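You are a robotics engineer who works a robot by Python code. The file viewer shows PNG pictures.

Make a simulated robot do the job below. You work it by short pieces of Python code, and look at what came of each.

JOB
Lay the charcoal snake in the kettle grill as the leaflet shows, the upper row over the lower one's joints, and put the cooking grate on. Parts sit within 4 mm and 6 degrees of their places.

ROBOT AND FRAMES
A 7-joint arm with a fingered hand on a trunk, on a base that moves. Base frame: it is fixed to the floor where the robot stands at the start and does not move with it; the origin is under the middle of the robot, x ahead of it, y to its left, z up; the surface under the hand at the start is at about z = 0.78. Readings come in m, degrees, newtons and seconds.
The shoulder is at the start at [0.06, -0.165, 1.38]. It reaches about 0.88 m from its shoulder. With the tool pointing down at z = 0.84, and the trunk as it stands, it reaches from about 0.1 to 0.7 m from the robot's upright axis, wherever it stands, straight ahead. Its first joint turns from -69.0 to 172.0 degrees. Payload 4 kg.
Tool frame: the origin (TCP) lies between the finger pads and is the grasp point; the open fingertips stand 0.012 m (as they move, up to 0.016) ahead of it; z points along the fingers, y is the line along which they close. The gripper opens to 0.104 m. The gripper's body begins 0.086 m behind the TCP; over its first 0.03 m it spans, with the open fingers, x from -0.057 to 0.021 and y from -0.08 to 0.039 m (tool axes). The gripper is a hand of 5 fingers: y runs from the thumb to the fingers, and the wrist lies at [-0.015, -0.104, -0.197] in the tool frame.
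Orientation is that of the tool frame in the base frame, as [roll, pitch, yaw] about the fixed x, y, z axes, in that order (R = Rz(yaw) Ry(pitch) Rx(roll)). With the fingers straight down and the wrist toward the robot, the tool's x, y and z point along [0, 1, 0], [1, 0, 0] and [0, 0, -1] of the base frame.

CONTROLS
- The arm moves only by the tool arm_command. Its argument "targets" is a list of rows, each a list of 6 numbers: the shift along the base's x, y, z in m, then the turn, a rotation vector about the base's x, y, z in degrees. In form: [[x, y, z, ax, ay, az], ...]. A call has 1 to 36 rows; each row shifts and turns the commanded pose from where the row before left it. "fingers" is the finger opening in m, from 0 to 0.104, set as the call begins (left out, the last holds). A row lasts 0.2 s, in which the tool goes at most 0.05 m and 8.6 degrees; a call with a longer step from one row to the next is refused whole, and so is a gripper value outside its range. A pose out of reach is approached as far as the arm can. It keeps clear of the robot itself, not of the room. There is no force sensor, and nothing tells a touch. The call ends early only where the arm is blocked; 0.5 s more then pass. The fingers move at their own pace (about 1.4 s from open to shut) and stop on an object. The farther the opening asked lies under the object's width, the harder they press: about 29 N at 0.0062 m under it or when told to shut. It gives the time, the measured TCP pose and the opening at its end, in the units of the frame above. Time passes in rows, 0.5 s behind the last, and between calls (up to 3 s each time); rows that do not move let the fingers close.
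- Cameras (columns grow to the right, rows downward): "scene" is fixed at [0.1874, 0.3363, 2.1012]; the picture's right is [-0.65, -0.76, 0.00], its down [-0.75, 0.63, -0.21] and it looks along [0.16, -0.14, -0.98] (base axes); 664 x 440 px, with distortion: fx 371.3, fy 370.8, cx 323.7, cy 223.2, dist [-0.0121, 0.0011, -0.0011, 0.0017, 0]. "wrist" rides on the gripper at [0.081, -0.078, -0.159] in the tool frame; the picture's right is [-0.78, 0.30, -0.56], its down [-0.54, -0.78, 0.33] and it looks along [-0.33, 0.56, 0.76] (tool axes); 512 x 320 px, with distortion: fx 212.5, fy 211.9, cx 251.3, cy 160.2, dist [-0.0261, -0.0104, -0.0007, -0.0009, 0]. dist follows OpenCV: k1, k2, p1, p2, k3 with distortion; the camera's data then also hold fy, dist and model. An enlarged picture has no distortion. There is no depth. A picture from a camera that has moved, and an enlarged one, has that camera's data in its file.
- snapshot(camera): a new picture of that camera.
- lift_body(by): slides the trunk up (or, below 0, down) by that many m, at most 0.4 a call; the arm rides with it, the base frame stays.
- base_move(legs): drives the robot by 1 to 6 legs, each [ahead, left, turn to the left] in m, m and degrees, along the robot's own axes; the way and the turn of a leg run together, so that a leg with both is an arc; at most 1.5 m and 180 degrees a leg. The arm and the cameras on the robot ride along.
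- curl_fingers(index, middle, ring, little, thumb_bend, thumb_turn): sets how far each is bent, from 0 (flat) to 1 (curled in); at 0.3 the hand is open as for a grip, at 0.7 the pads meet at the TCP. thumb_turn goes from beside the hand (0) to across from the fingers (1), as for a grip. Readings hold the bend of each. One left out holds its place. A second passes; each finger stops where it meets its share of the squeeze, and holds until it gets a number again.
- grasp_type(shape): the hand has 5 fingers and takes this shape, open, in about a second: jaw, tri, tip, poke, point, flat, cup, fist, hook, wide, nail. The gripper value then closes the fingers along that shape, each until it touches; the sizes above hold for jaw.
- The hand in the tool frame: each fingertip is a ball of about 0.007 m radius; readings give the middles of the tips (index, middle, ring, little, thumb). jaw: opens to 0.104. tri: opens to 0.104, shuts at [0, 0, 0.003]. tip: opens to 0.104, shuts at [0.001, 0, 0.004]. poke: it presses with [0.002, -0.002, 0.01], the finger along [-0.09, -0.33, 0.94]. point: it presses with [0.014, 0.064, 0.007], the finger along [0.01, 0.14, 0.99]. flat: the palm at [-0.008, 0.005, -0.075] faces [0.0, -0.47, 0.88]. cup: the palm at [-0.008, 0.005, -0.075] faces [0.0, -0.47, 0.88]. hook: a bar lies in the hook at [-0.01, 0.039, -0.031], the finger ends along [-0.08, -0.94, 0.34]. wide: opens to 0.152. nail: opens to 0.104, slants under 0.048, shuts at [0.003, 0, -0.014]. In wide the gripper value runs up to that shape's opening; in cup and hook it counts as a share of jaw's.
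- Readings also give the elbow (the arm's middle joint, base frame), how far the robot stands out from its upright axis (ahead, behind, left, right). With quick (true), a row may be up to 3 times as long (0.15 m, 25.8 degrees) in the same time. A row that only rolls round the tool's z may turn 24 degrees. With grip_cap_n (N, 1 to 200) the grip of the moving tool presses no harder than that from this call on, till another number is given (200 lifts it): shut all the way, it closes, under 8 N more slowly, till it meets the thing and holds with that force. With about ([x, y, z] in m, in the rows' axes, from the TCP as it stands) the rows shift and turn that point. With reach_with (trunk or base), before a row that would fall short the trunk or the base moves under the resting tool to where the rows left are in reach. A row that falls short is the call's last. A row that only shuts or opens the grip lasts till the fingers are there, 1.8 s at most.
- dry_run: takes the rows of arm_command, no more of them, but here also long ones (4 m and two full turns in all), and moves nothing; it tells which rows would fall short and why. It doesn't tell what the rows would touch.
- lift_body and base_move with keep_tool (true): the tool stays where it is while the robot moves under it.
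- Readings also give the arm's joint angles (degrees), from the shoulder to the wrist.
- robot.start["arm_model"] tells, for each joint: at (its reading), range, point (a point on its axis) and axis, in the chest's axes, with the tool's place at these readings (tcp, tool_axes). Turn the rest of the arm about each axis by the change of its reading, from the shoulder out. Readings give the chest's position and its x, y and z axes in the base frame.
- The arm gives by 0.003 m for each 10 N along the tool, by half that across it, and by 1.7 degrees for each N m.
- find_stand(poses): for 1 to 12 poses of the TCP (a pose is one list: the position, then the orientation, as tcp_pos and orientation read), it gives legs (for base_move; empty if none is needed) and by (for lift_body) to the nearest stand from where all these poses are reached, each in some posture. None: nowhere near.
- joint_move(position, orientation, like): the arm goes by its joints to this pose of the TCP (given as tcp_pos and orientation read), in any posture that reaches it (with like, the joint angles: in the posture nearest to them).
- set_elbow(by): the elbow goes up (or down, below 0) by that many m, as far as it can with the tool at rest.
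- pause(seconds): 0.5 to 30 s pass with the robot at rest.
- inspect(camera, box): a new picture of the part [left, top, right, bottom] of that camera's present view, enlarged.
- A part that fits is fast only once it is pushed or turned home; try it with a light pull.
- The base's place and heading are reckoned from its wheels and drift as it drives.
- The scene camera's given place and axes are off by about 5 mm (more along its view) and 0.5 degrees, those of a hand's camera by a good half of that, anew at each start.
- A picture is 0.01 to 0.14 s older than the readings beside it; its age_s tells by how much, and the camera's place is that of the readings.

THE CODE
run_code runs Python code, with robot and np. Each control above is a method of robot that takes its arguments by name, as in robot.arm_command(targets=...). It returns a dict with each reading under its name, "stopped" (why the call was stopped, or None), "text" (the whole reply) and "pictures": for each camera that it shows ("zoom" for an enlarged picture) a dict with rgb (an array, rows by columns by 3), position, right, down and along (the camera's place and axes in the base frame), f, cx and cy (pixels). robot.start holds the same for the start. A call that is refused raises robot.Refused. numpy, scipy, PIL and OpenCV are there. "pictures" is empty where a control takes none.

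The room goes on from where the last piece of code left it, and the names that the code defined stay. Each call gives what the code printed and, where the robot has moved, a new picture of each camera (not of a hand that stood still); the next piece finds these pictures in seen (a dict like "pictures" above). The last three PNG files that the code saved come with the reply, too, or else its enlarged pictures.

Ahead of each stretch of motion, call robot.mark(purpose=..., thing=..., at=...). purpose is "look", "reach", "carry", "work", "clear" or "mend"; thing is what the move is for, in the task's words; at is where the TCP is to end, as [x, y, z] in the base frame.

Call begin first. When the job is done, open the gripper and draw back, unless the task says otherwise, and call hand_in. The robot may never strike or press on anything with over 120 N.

Request:
begin()

```text
The code runs in /workdir/runs/start0.
clock: 0.0
tcp_pos: [0.4435, -0.1607, 1.1372]
orientation: [-180.0, -0.1, 90.0]
finger_gap: 0.1034
shape: jaw
bend: [0.3, 0.3, 0.3, 0.3, 0.3, 0.97]
fingertips: [[0.0052, 0.058, 0.0027], [-0.0111, 0.0593, 0.0039], [-0.0282, 0.0588, -0.0008], [-0.0439, 0.0574, -0.019], [-0.0003, -0.0588, 0.002]]
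joint angles: [46.3, 60.4, -51.0, 136.9, -138.3, 88.4, -116.2]
elbow: [0.2026, -0.451, 1.2638]
trunk travel left (down, up): [-0.875, 0.035]
robot x, y, heading: [0.0009, -0.0013, 0.3]
stands out: [0.519, 0.24, 0.24, 0.529]
chest position: [0.0031, -0.004, 1.3797]
chest axes: [[1.0, 0.0, -0.0018], [0.0, 1.0, 0.003], [0.0018, -0.003, 1.0]]
at 0 s; pictures: scene, wrist
```

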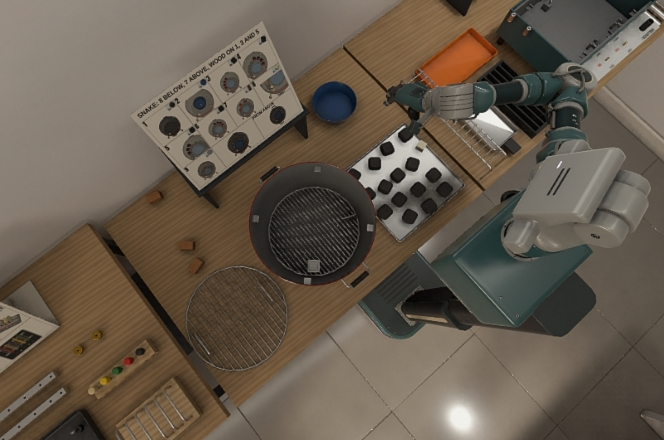

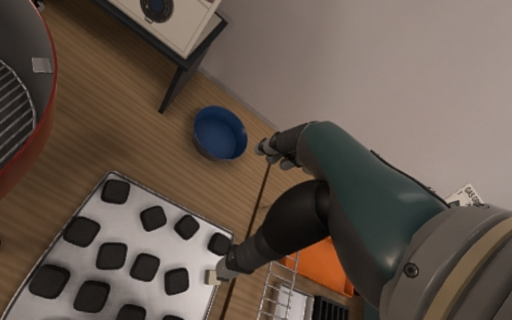

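```python
from PIL import Image
import cv2, json
print({k:(v if k not in('pictures',) else None) for k,v in robot.start.items()})
def zoom(cam,box,name):
    r=robot.inspect(camera=cam,box=box)
    p=r['pictures']['zoom']
    Image.fromarray(p['rgb']).save(name)
    print(p['rgb'].shape,{k:v for k,v in p.items() if k!='rgb'})
    return p
z1=zoom('scene',[125,15,315,205],'leaf.png')
z2=zoom('scene',[235,150,395,300],'kettle.png')
z3=zoom('scene',[335,110,475,250],'tray.png')
```

```text
{'stopped': None, 'text': 'clock: 0.0\ntcp_pos: [0.4435, -0.1607, 1.1372]\norientation: [-180.0, -0.1, 90.0]\nfinger_gap: 0.1034\nshape: jaw\nbend: [0.3, 0.3, 0.3, 0.3, 0.3, 0.97]\nfingertips: [[0.0052, 0.058, 0.0027], [-0.0111, 0.0593, 0.0039], [-0.0282, 0.0588, -0.0008], [-0.0439, 0.0574, -0.019], [-0.0003, -0.0588, 0.002]]\njoint angles: [46.3, 60.4, -51.0, 136.9, -138.3, 88.4, -116.2]\nelbow: [0.2026, -0.451, 1.2638]\ntrunk travel left (down, up): [-0.875, 0.035]\nrobot x, y, heading: [0.0009, -0.0013, 0.3]\nstands out: [0.519, 0.24, 0.24, 0.529]\nchest position: [0.0031, -0.004, 1.3797]\nchest axes: [[1.0, 0.0, -0.0018], [0.0, 1.0, 0.003], [0.0018, -0.003, 1.0]]', 'clock': 0.0, 'tcp_pos': [0.4435, -0.1607, 1.1372], 'orientation': [-180.0, -0.1, 90.0], 'finger_gap': 0.1034, 'shape': 'jaw', 'bend': [0.3, 0.3, 0.3, 0.3, 0.3, 0.97], 'fingertips': [[0.0052, 0.058, 0.0027], [-0.0111, 0.0593, 0.0039], [-0.0282, 0.0588, -0.0008], [-0.0439, 0.0574, -0.019], [-0.0003, -0.0588, 0.002]], 'joint angles': [46.3, 60.4, -51.0, 136.9, -138.3, 88.4, -116.2], 'elbow': [0.2026, -0.451, 1.2638], 'trunk travel left (down, up)': [-0.875, 0.035], 'robot x, y, heading': [0.0009, -0.0013, 0.3], 'stands out': [0.519, 0.24, 0.24, 0.529], 'chest position': [0.0031, -0.004, 1.3797], 'chest axes': [[1.0, 0.0, -0.0018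], [0.0, 1.0, 0.003], [0.0018, -0.003, 1.0]], 'pictures': None, 'arm_model': {'at': [46.31, 60.37, -51.01, 136.94, -138.35, 88.37, -116.19], 'range': [[-66.0, 170.0], [-23.0, 147.0], [-147.0, 147.0], [2.0, 144.0], [-164.0, 164.0], [-115.0, 115.0], [-172.0, 172.0]], 'point': [[0.0575, -0.0909, 0.0003], [0.0575, -0.1609, 0.0005], [0.094, -0.2497, -0.034], [0.1977, -0.4491, -0.1147], [0.2539, -0.3634, -0.095], [0.3341, -0.168, -0.0429], [0.3673, -0.1682, -0.0867]], 'axis': [[0.0, -1.0, 0.003], [-0.6894, -0.0021, -0.7243], [0.3581, -0.8703, -0.3382], [0.1397, -0.3082, 0.941], [0.3688, 0.8982, 0.2395], [-0.7151, 0.4387, -0.5442], [0.604, -0.0039, -0.797]], 'slides': [False, False, False, False, False, False, False], 'tcp': [0.4391, -0.154, -0.2399], 'tool_axes': [[0.0, 1.0, -0.0049], [1.0, 0.0, 0.0028], [0.0028, -0.0049, -1.0]]}}
(441, 664, 3) {'position': array([0.1874, 0.3363, 2.1012]), 'right': array([-0.645 , -0.7642,  0.    ]), 'down': array([-0.7465,  0.6301, -0.2137]), 'along': array([ 0.1633, -0.1378, -0.9769]), 'f': 853.5, 'cx': 572.5, 'cy': 482.3, 'age_s': 0.117}
(441, 664, 3) {'position': array([0.1874, 0.3363, 2.1012]), 'right': array([-0.645 , -0.7642,  0.    ]), 'down': array([-0.7465,  0.6301, -0.2137]), 'along': array([ 0.1633, -0.1378, -0.9769]), 'f': 1087.1, 'cx': 357.8, 'cy': 214.7, 'age_s': 0.117}
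(441, 664, 3) {'position': array([0.1874, 0.3363, 2.1012]), 'right': array([-0.645 , -0.7642,  0.    ]), 'down': array([-0.7465,  0.6301, -0.2137]), 'along': array([ 0.1633, -0.1378, -0.9769]), 'f': 1165.8, 'cx': 76.8, 'cy': 355.8, 'age_s': 0.117}
at 0 s; pictures: leaf.png, kettle.png, tray.png
```

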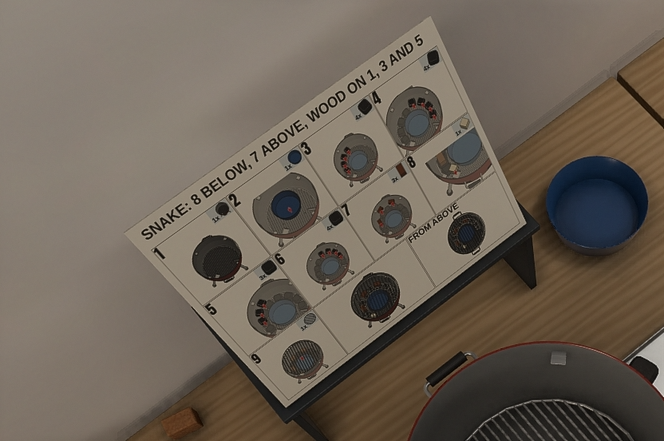

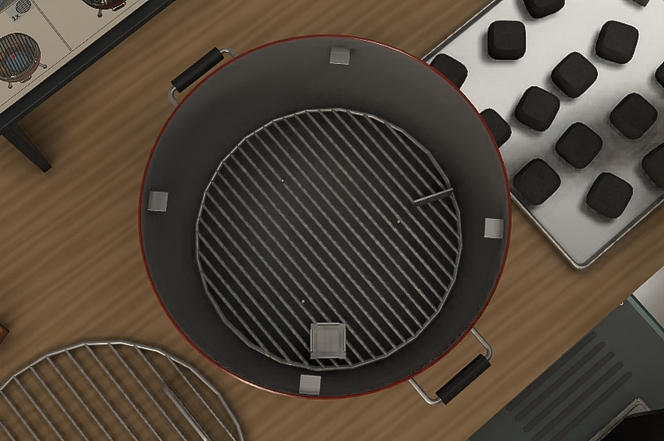

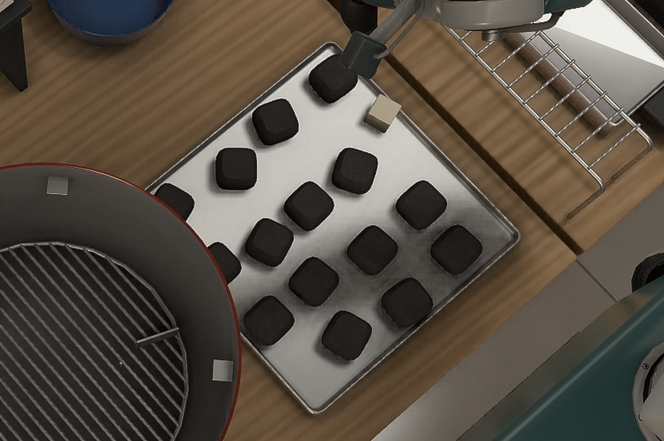

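```python
def zoom(cam,box,name=None,quiet=True):
    r=robot.inspect(camera=cam,box=box)
    p=r['pictures']['zoom']
    if name: Image.fromarray(p['rgb']).save(name)
    return p
def zbox(cx,cy,w=110): 
    h=w*440/664
    return [int(round(cx-w/2)),int(round(cy-h/2)),int(round(cx+w/2)),int(round(cy+h/2))]
za=zoom('scene',zbox(185,135,110))
zb=zoom('scene',zbox(245,75,110))
zc=zoom('scene',zbox(235,135,110))
for n,z in zip('abc',(za,zb,zc)):
    print(z['f'])
    im=cv2.resize(z['rgb'],None,fx=2,fy=2,interpolation=cv2.INTER_CUBIC)
    Image.fromarray(im).save(f'l{n}.png')
```

```text
2217.0
2225.3
2228.6
at 0 s; pictures: la.png, lb.png, lc.png
```

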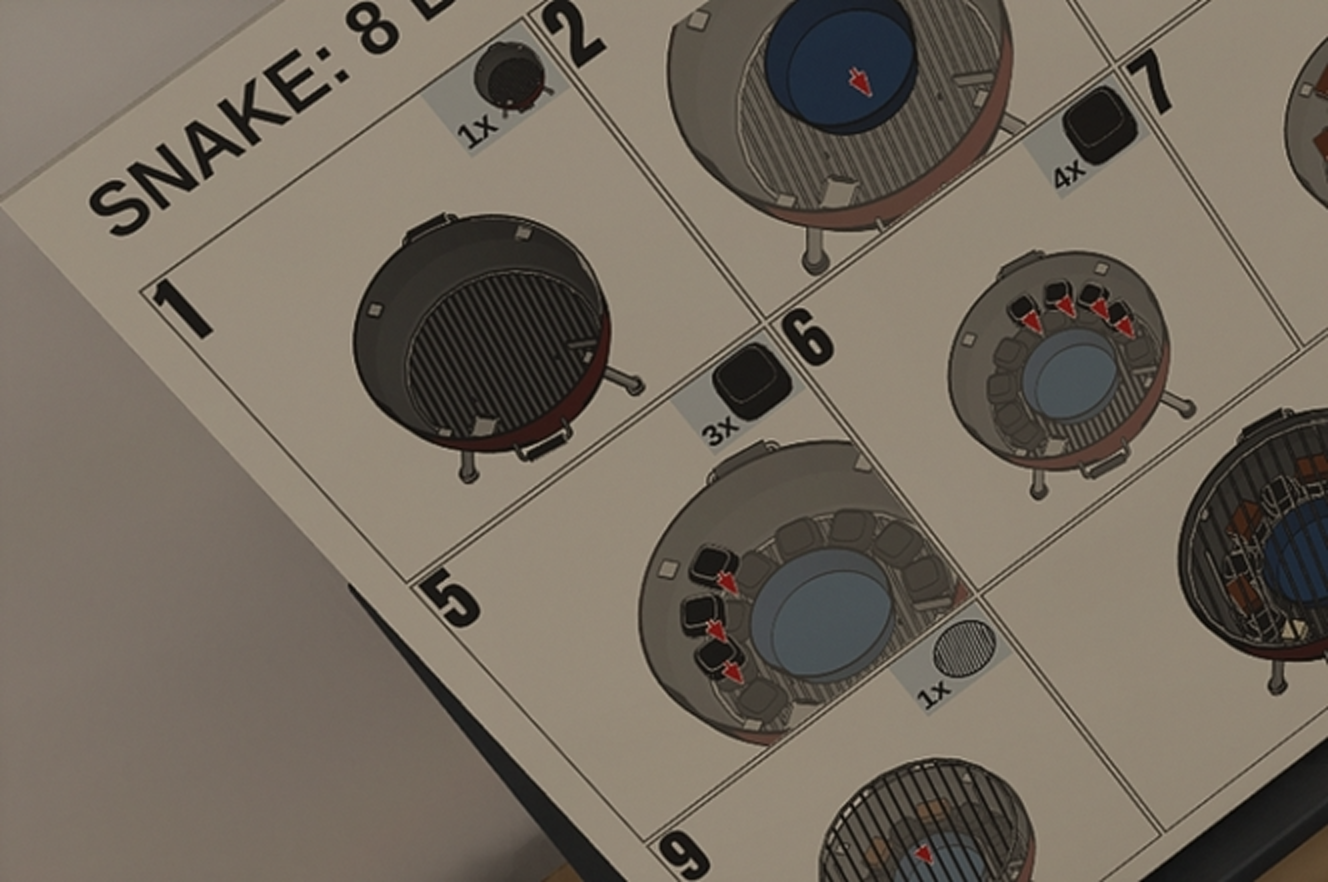

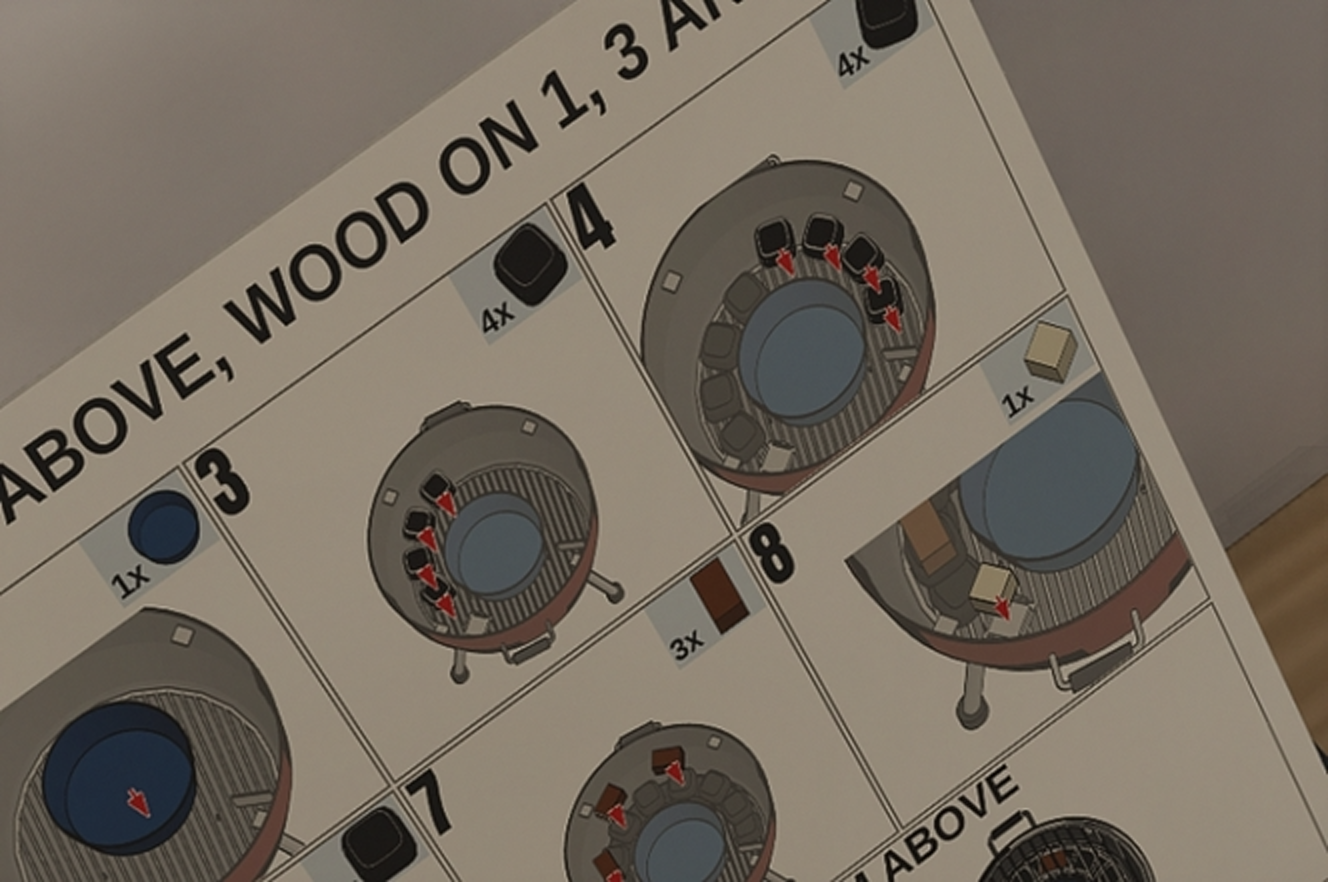

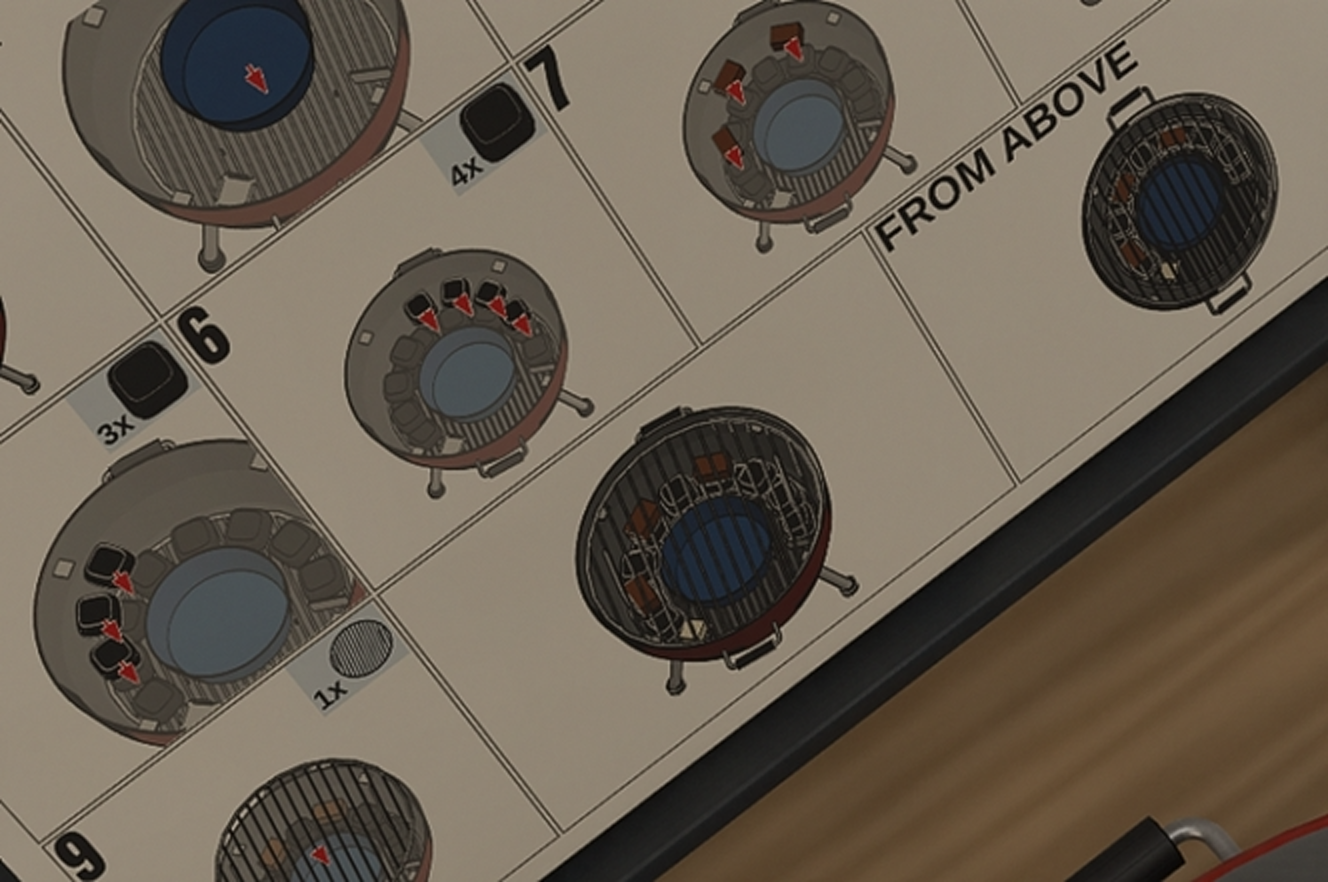

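```python
def proj(p,X):
    X=np.atleast_2d(X)-p['position']
    z=X@p['along']
    return np.c_[p['cx']+p['f']*(X@p['right'])/z, p['cy']+p['f']*(X@p['down'])/z]
def ray(p,u,v):
    d=p['along']+p['right']*(u-p['cx'])/p['f']+p['down']*(v-p['cy'])/p['f']
    return d/np.linalg.norm(d)
def onz(p,u,v,z):
    d=ray(p,u,v); return p['position']+d*(z-p['position'][2])/d[2]
def Kof(p): return np.array([[p['f'],0,p['cx']],[0,p['f'],p['cy']],[0,0,1.]])
# mosaic of the scene in the undistorted plane at f=2228
tiles=[]
for cx in (165,225,285):
    for cy in (45,90,135,180):
        tiles.append(zoom('scene',zbox(cx,cy,110)))
# leaflet corners in z1
c=np.array([[123,232],[430,16],[527,225],[287,407]],float)
cn=(c-[z1['cx'],z1['cy']])/z1['f']
W,H=2000,1500
Hn=cv2.getPerspectiveTransform(np.float32([[0,0],[W,0],[W,H],[0,H]]),np.float32(cn))
def mosaic(tiles,Hn,size):
    acc=np.zeros((size[1],size[0],3));wt=np.zeros((size[1],size[0]))
    for t in tiles:
        M=Kof(t)@Hn
        im=cv2.warpPerspective(t['rgb'].astype(np.float32),M,size,flags=cv2.WARP_INVERSE_MAP|cv2.INTER_CUBIC)
        m=np.zeros(t['rgb'].shape[:2],np.float32);m[4:-4,4:-4]=1
        w=cv2.warpPerspective(m,M,size,flags=cv2.WARP_INVERSE_MAP|cv2.INTER_LINEAR)
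        acc+=im*w[...,None];wt+=w
    return np.clip(acc/np.maximum(wt,1e-6)[...,None],0,255).astype(np.uint8)
L=mosaic(tiles,Hn,(W,H))
Image.fromarray(L).save('L.png')
```

```text
at 0 s; pictures: L.png
```

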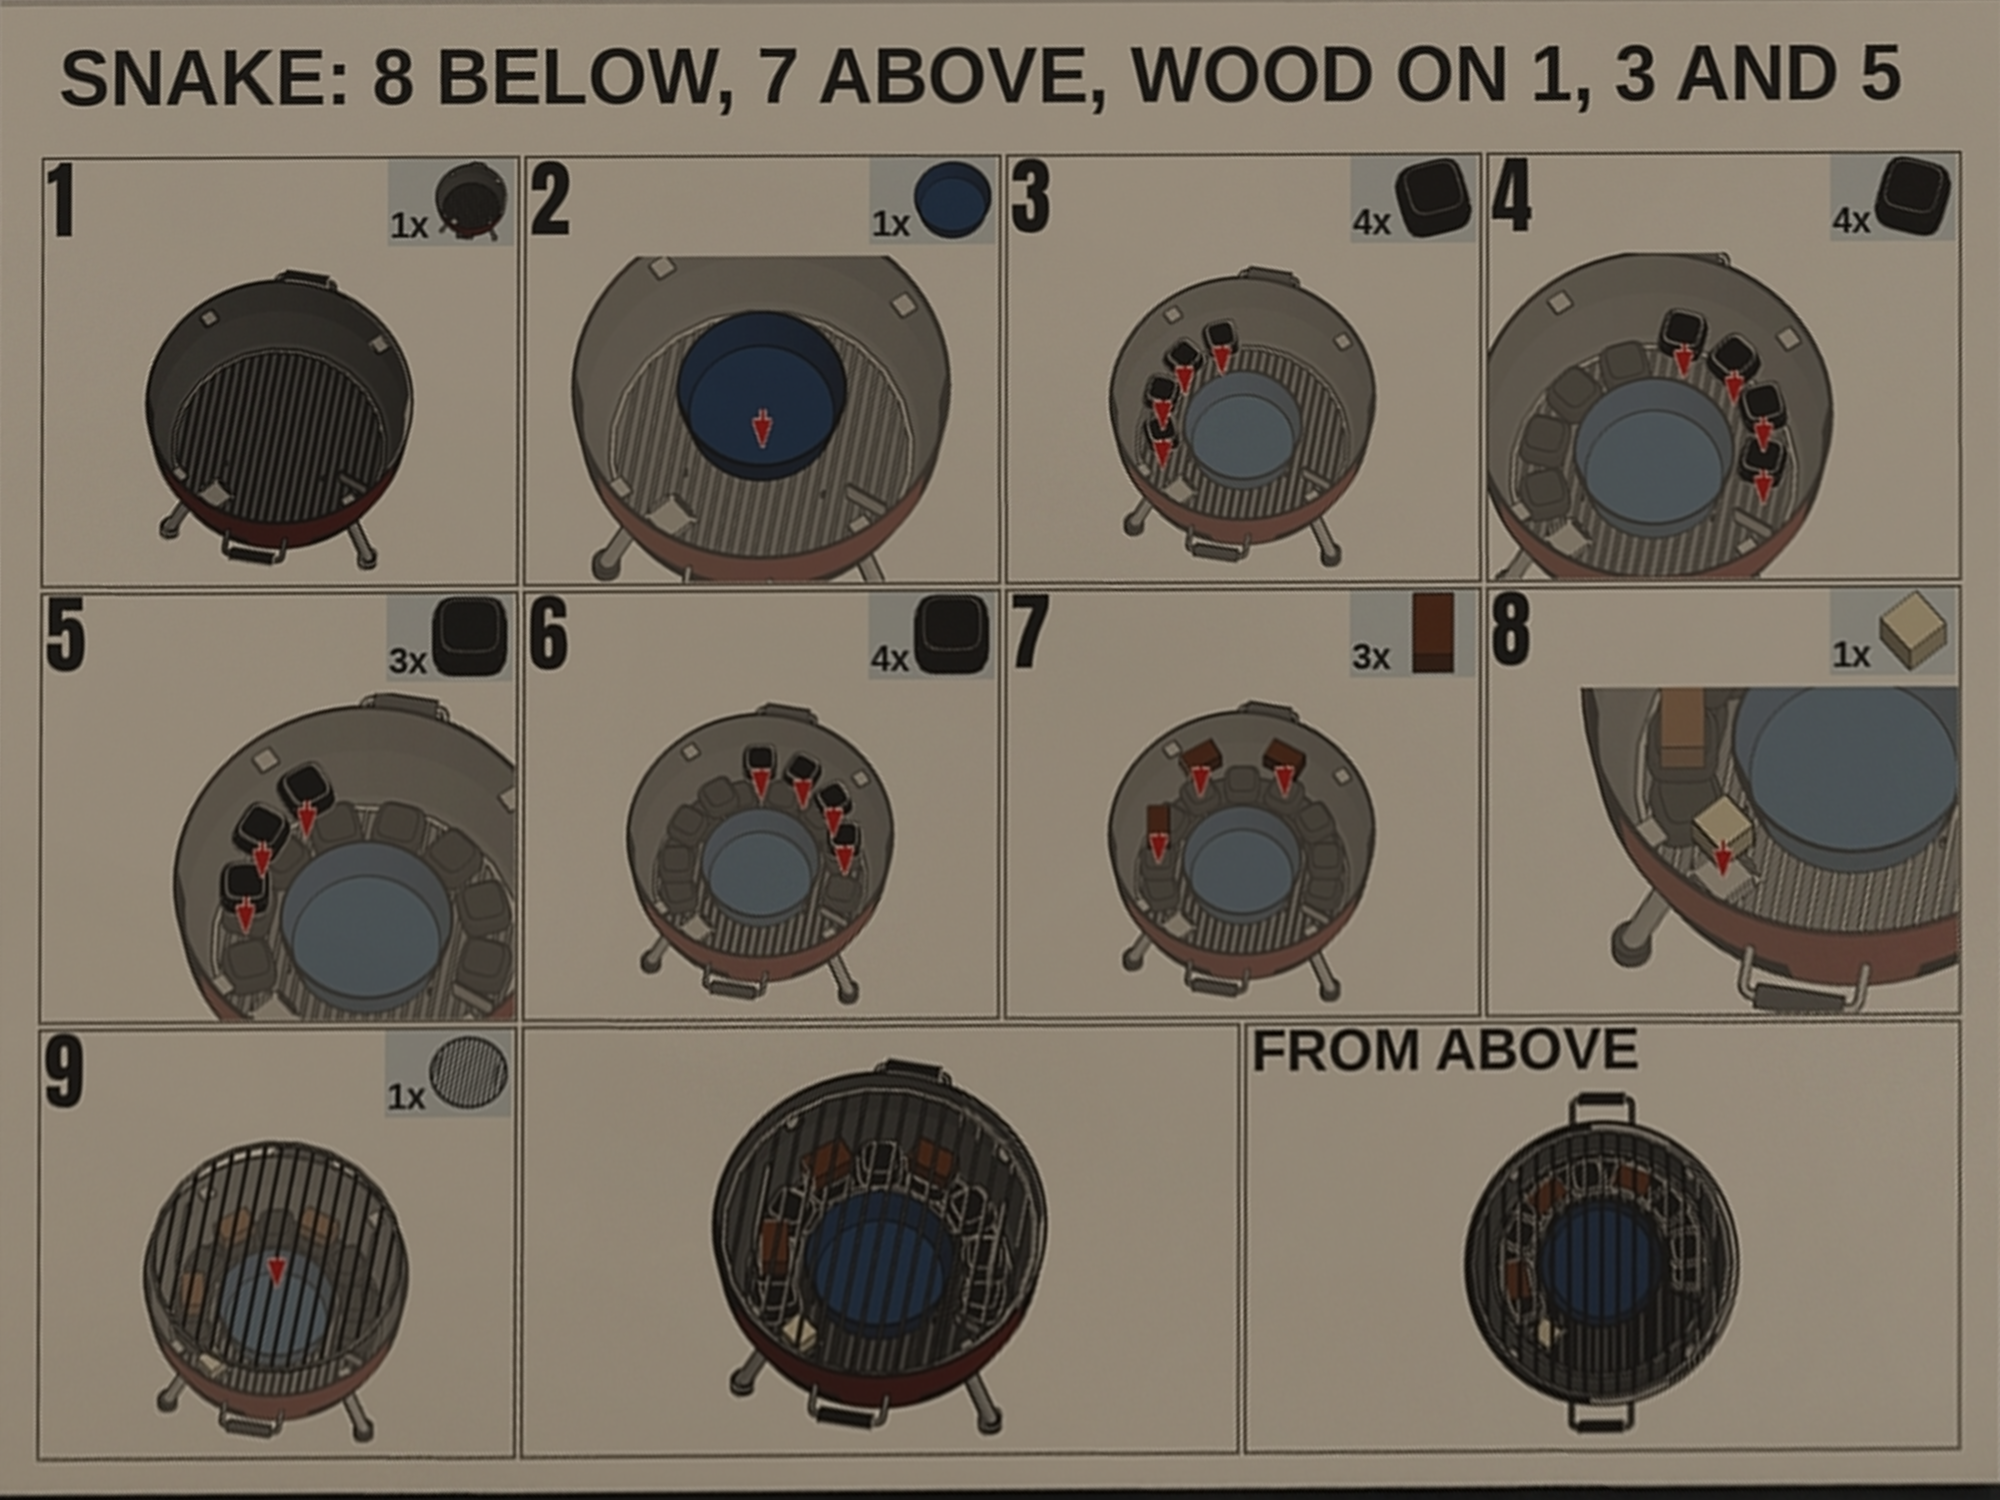

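```python
def panel(x0,y0,x1,y1,s,name,gam=0.7):
    A=np.array([[1/s,0,x0],[0,1/s,y0],[0,0,1]])
    im=mosaic(tiles,Hn@A,(int((x1-x0)*s),int((y1-y0)*s)))
    im=(255*np.clip(im/165.,0,1)**gam).astype(np.uint8)
    Image.fromarray(im).save(name); return im
panel(1420,1070,1790,1450,3.5,'p_above.png',0.55)
panel(1485,230,1885,590,3.5,'p4.png')
panel(150,670,530,1030,3.5,'p5.png')
```

```text
at 0 s; pictures: p_above.png, p4.png, p5.png
```

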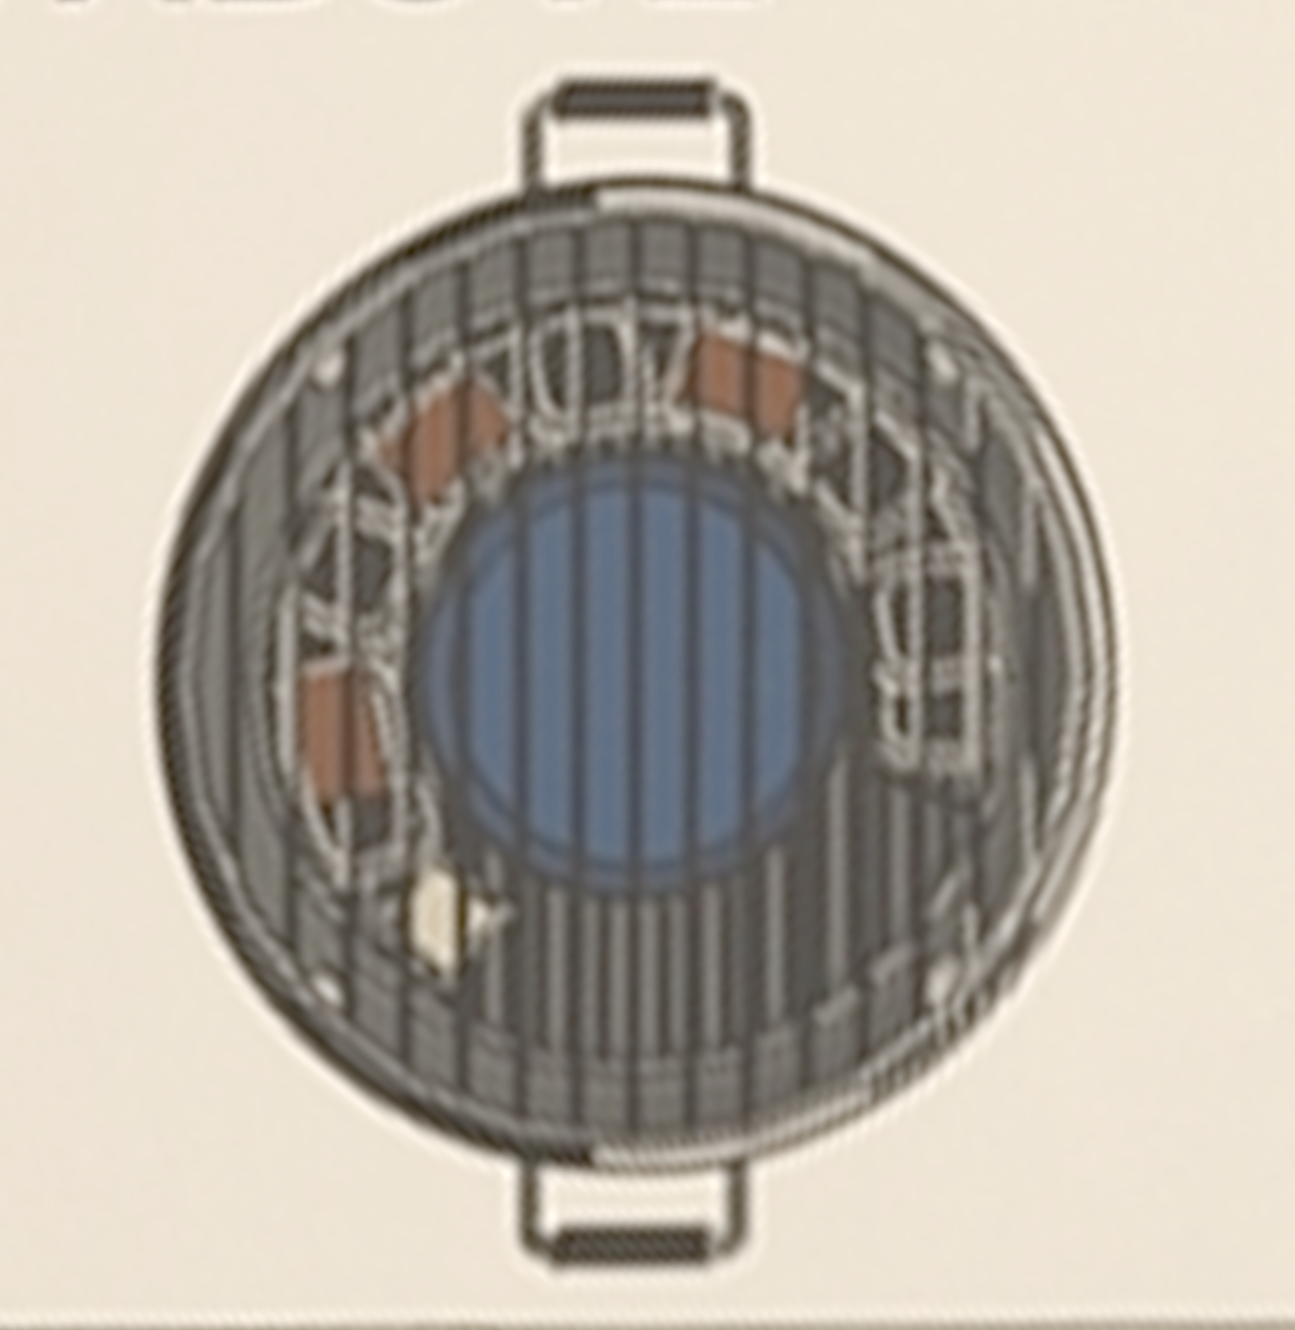

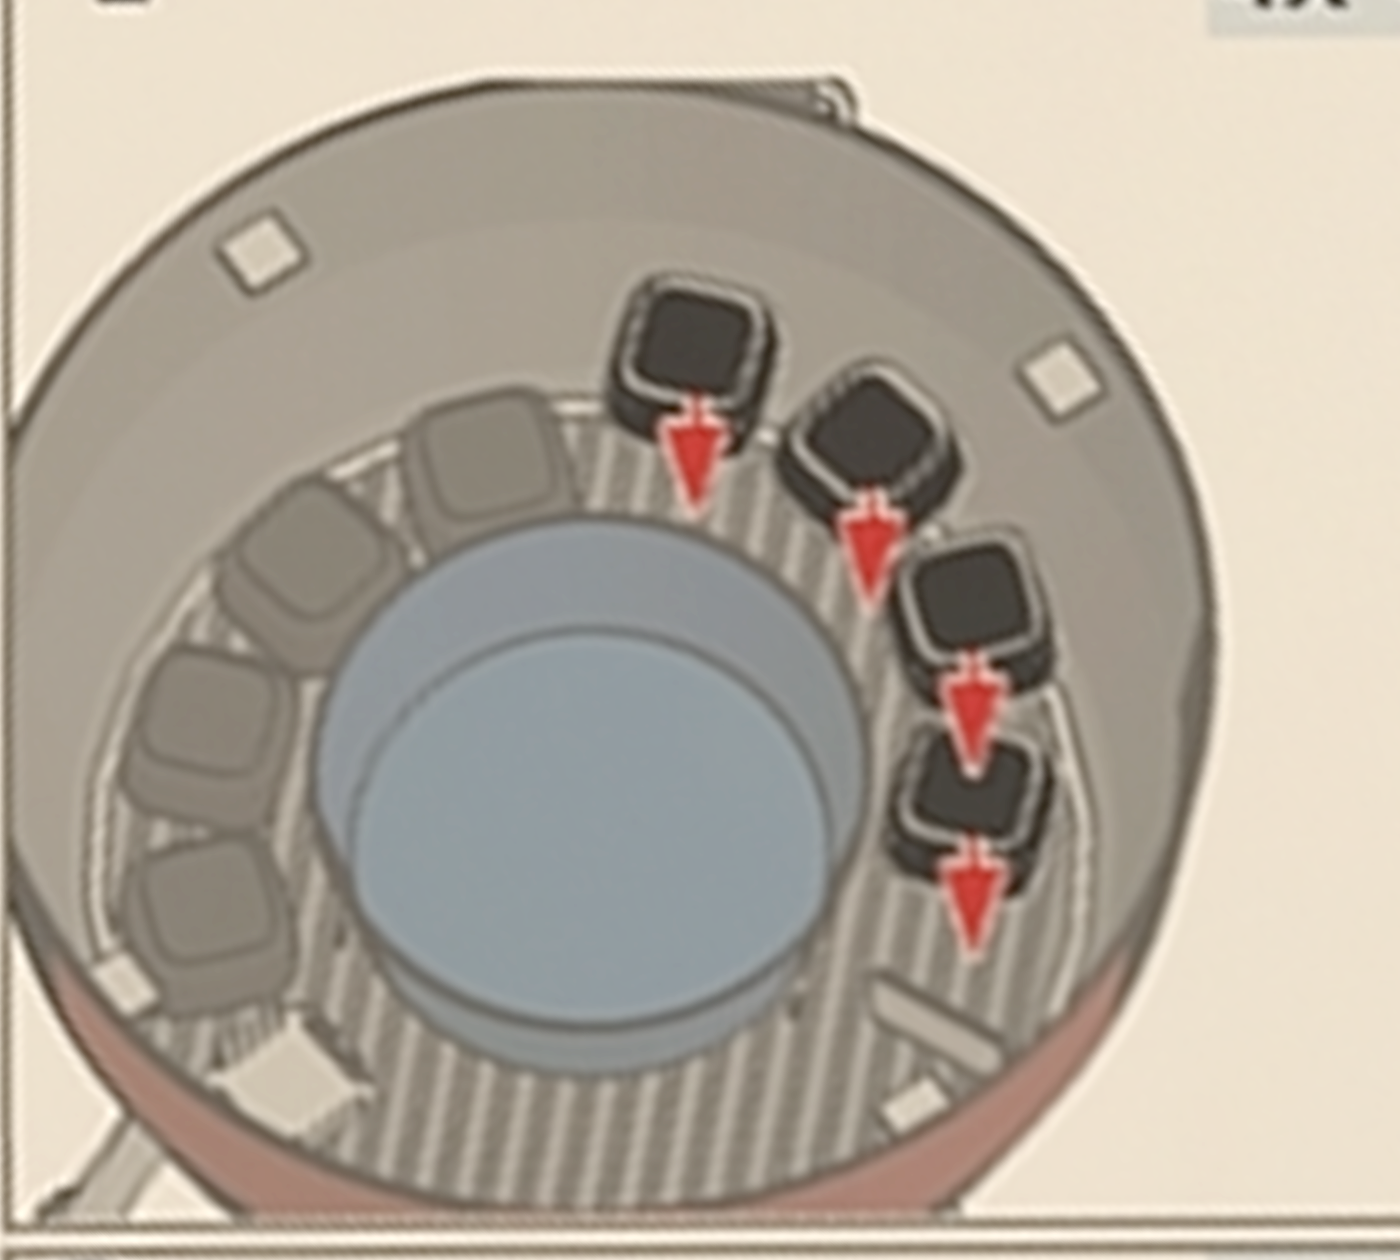

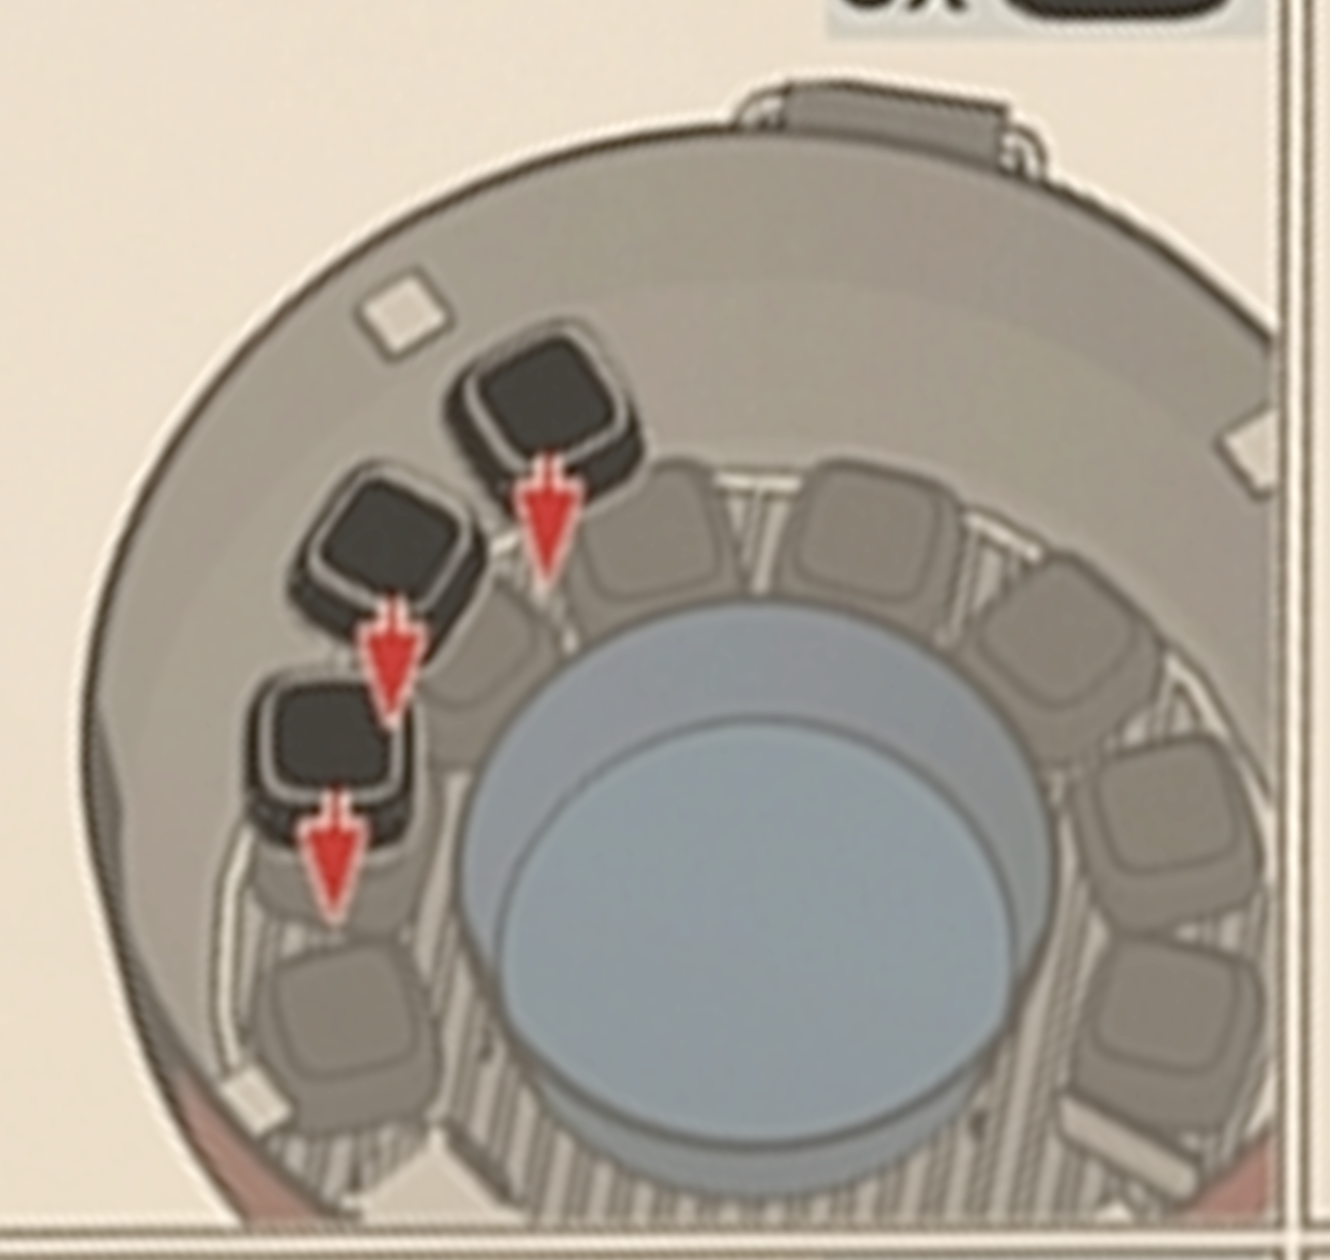

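```python
panel(1090,680,1400,1010,4,'p7.png')
panel(1570,670,1970,1020,3.3,'p8.png')
panel(690,1040,1070,1450,3.3,'pfin.png',0.55)
```

```text
at 0 s; pictures: p7.png, p8.png, pfin.png
```

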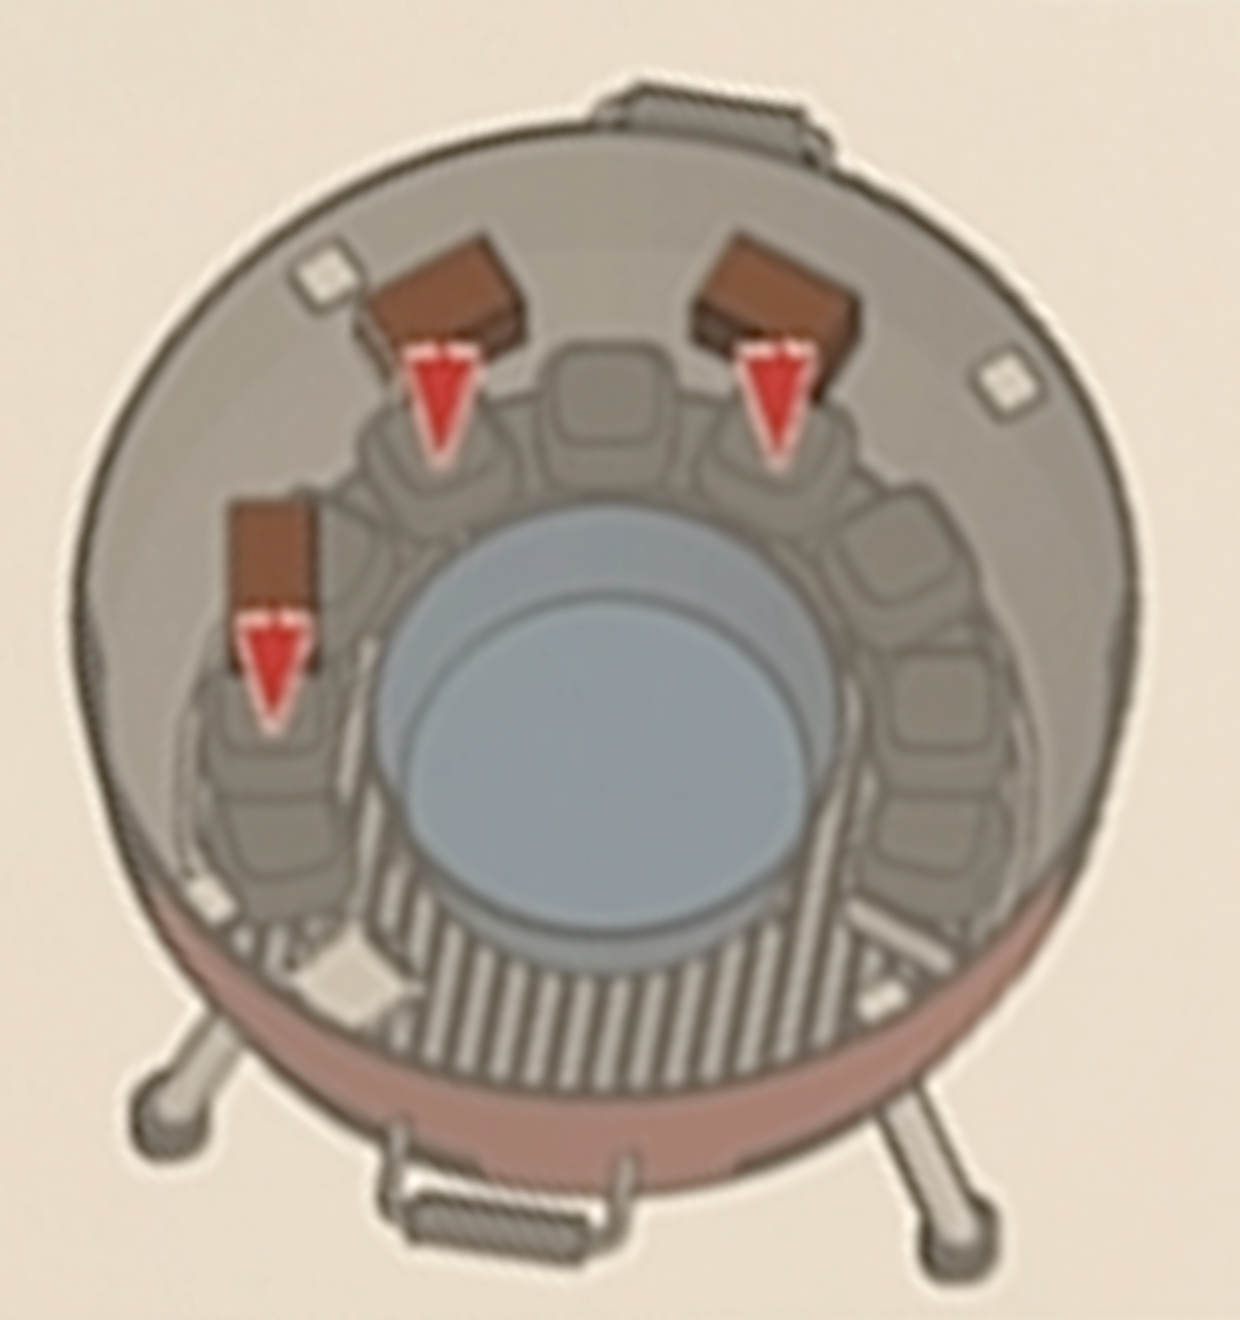

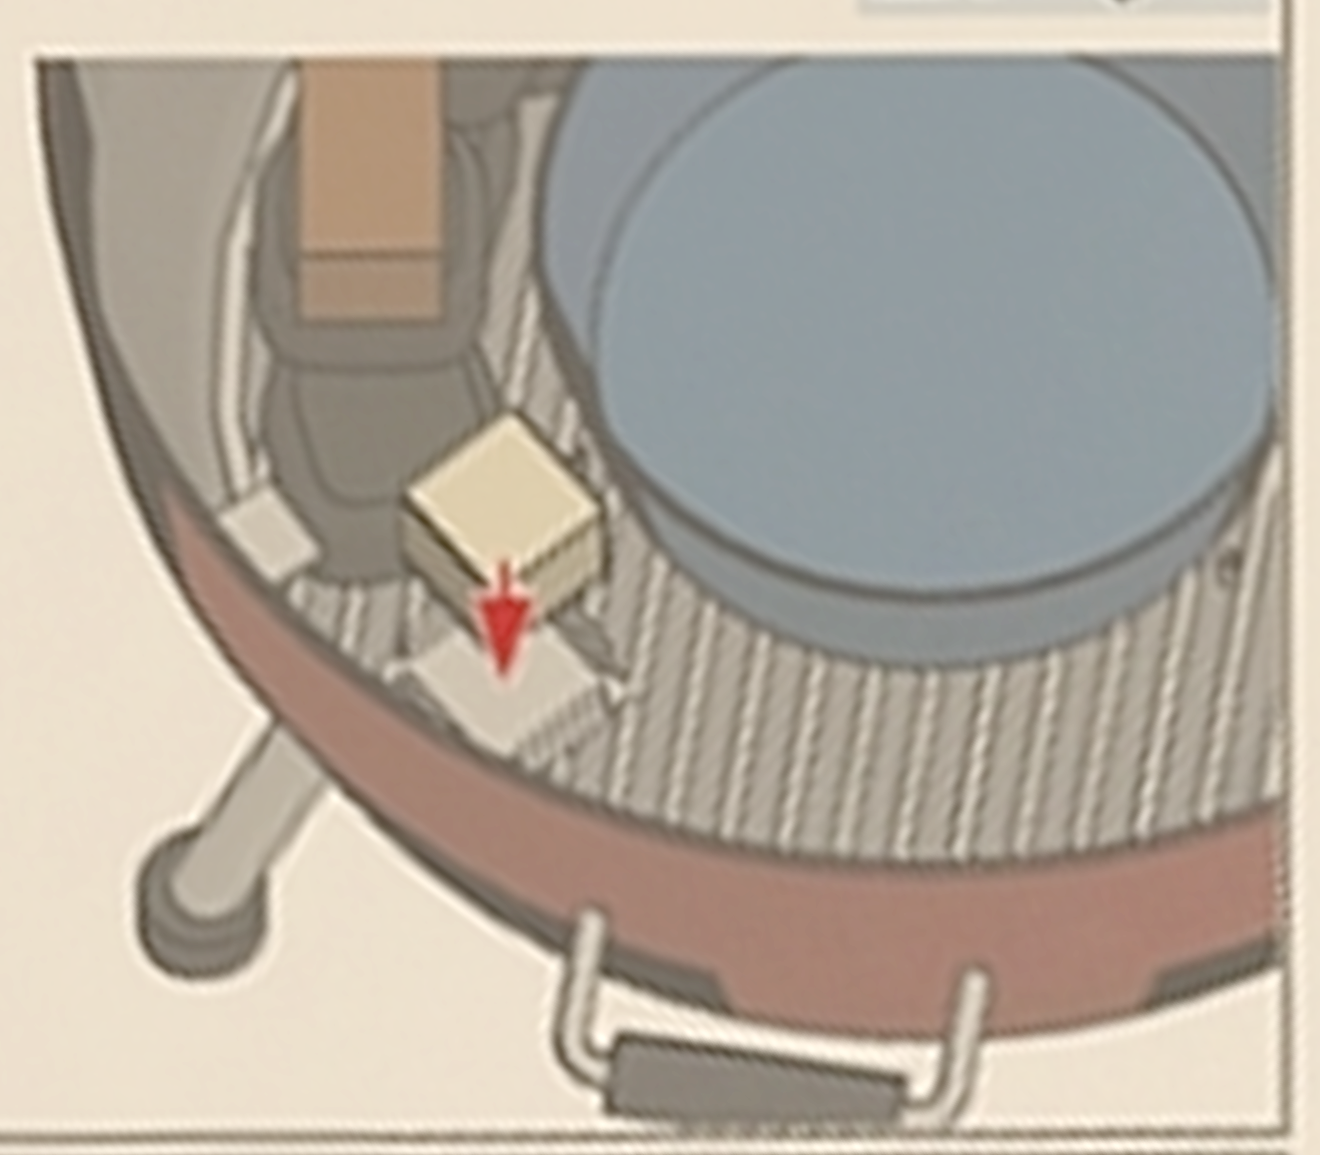

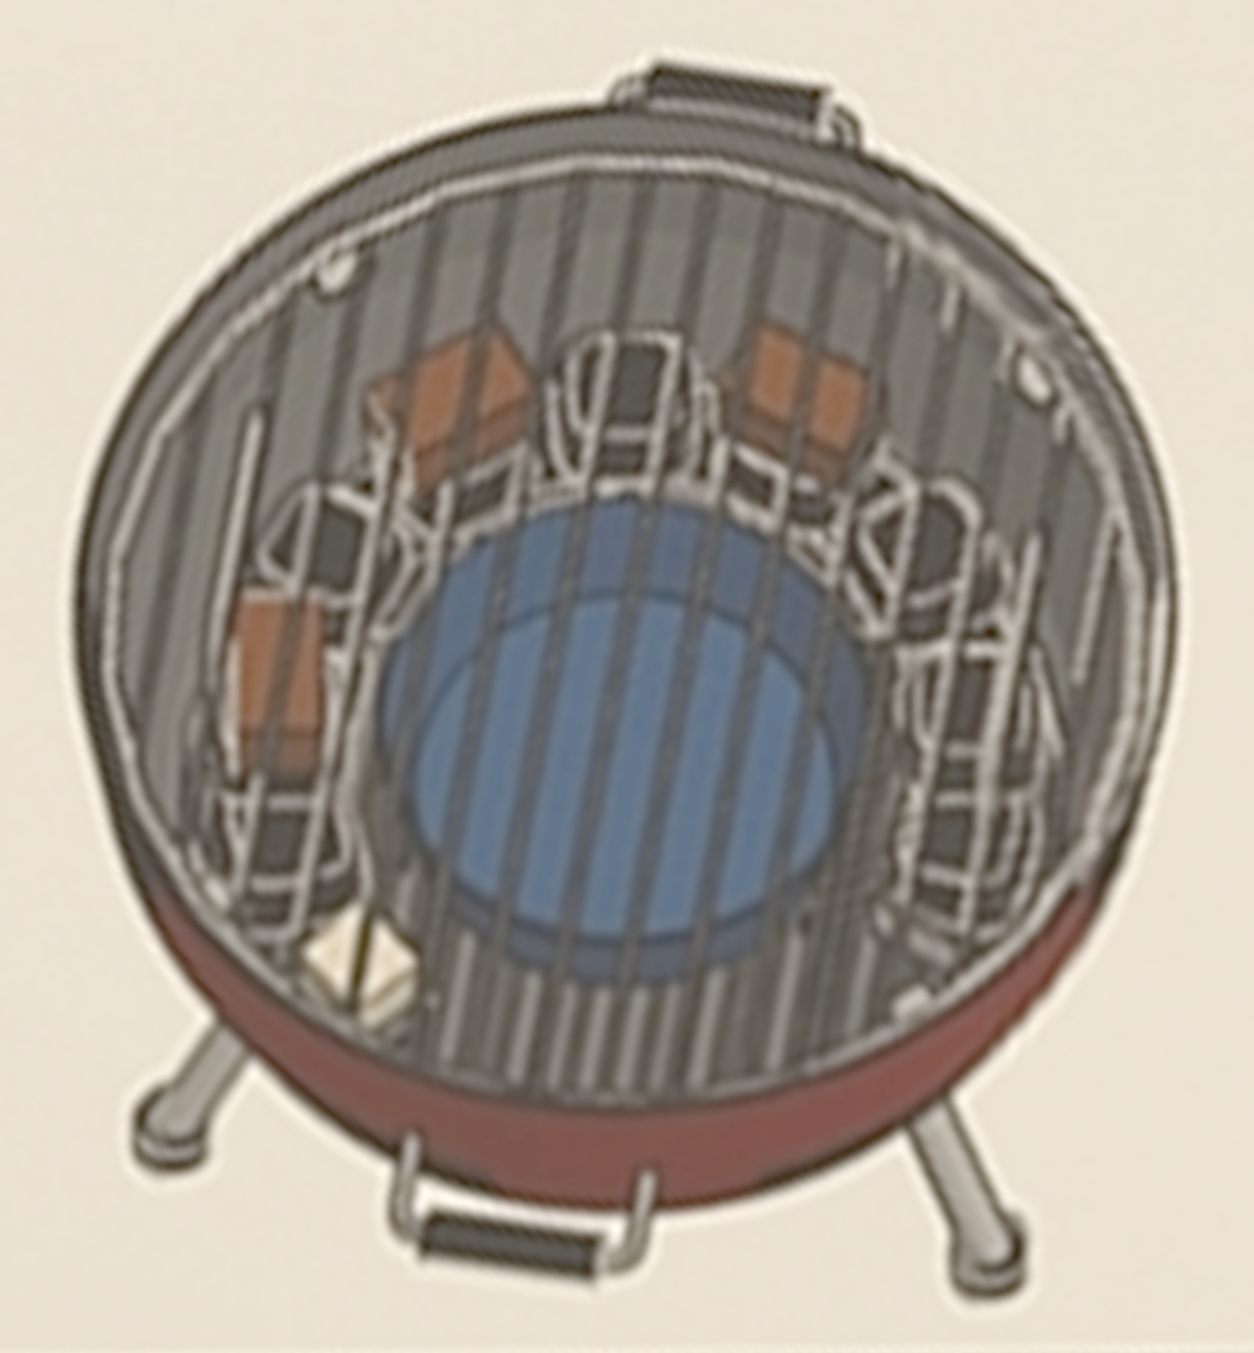

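```python
def topview(tiles,x0,x1,y0,y1,z,s):
    # picture: up = +x, left = +y ; s px per m
    p=tiles[0]
    R=np.array([p['right'],p['down'],p['along']])
    A=np.array([[0,-1/s,x1],[-1/s,0,y1],[0,0,z]])
    A[:,2]-=p['position']
    return mosaic(tiles,R@A,(int((y1-y0)*s),int((x1-x0)*s)))
T0=[]
for cx in range(150,500,85):
    for cy in range(90,400,55):
        T0.append(zoom('scene',zbox(cx,cy,110)))
im=topview(T0,0.15,0.95,-0.35,0.85,0.79,1600)
Image.fromarray(im).save('top.png')
zk=zoom('scene',zbox(314,232,150))
Image.fromarray(cv2.resize(zk['rgb'],None,fx=2,fy=2,interpolation=cv2.INTER_CUBIC)).save('k.png')
```

```text
at 0 s; pictures: top.png, k.png
```

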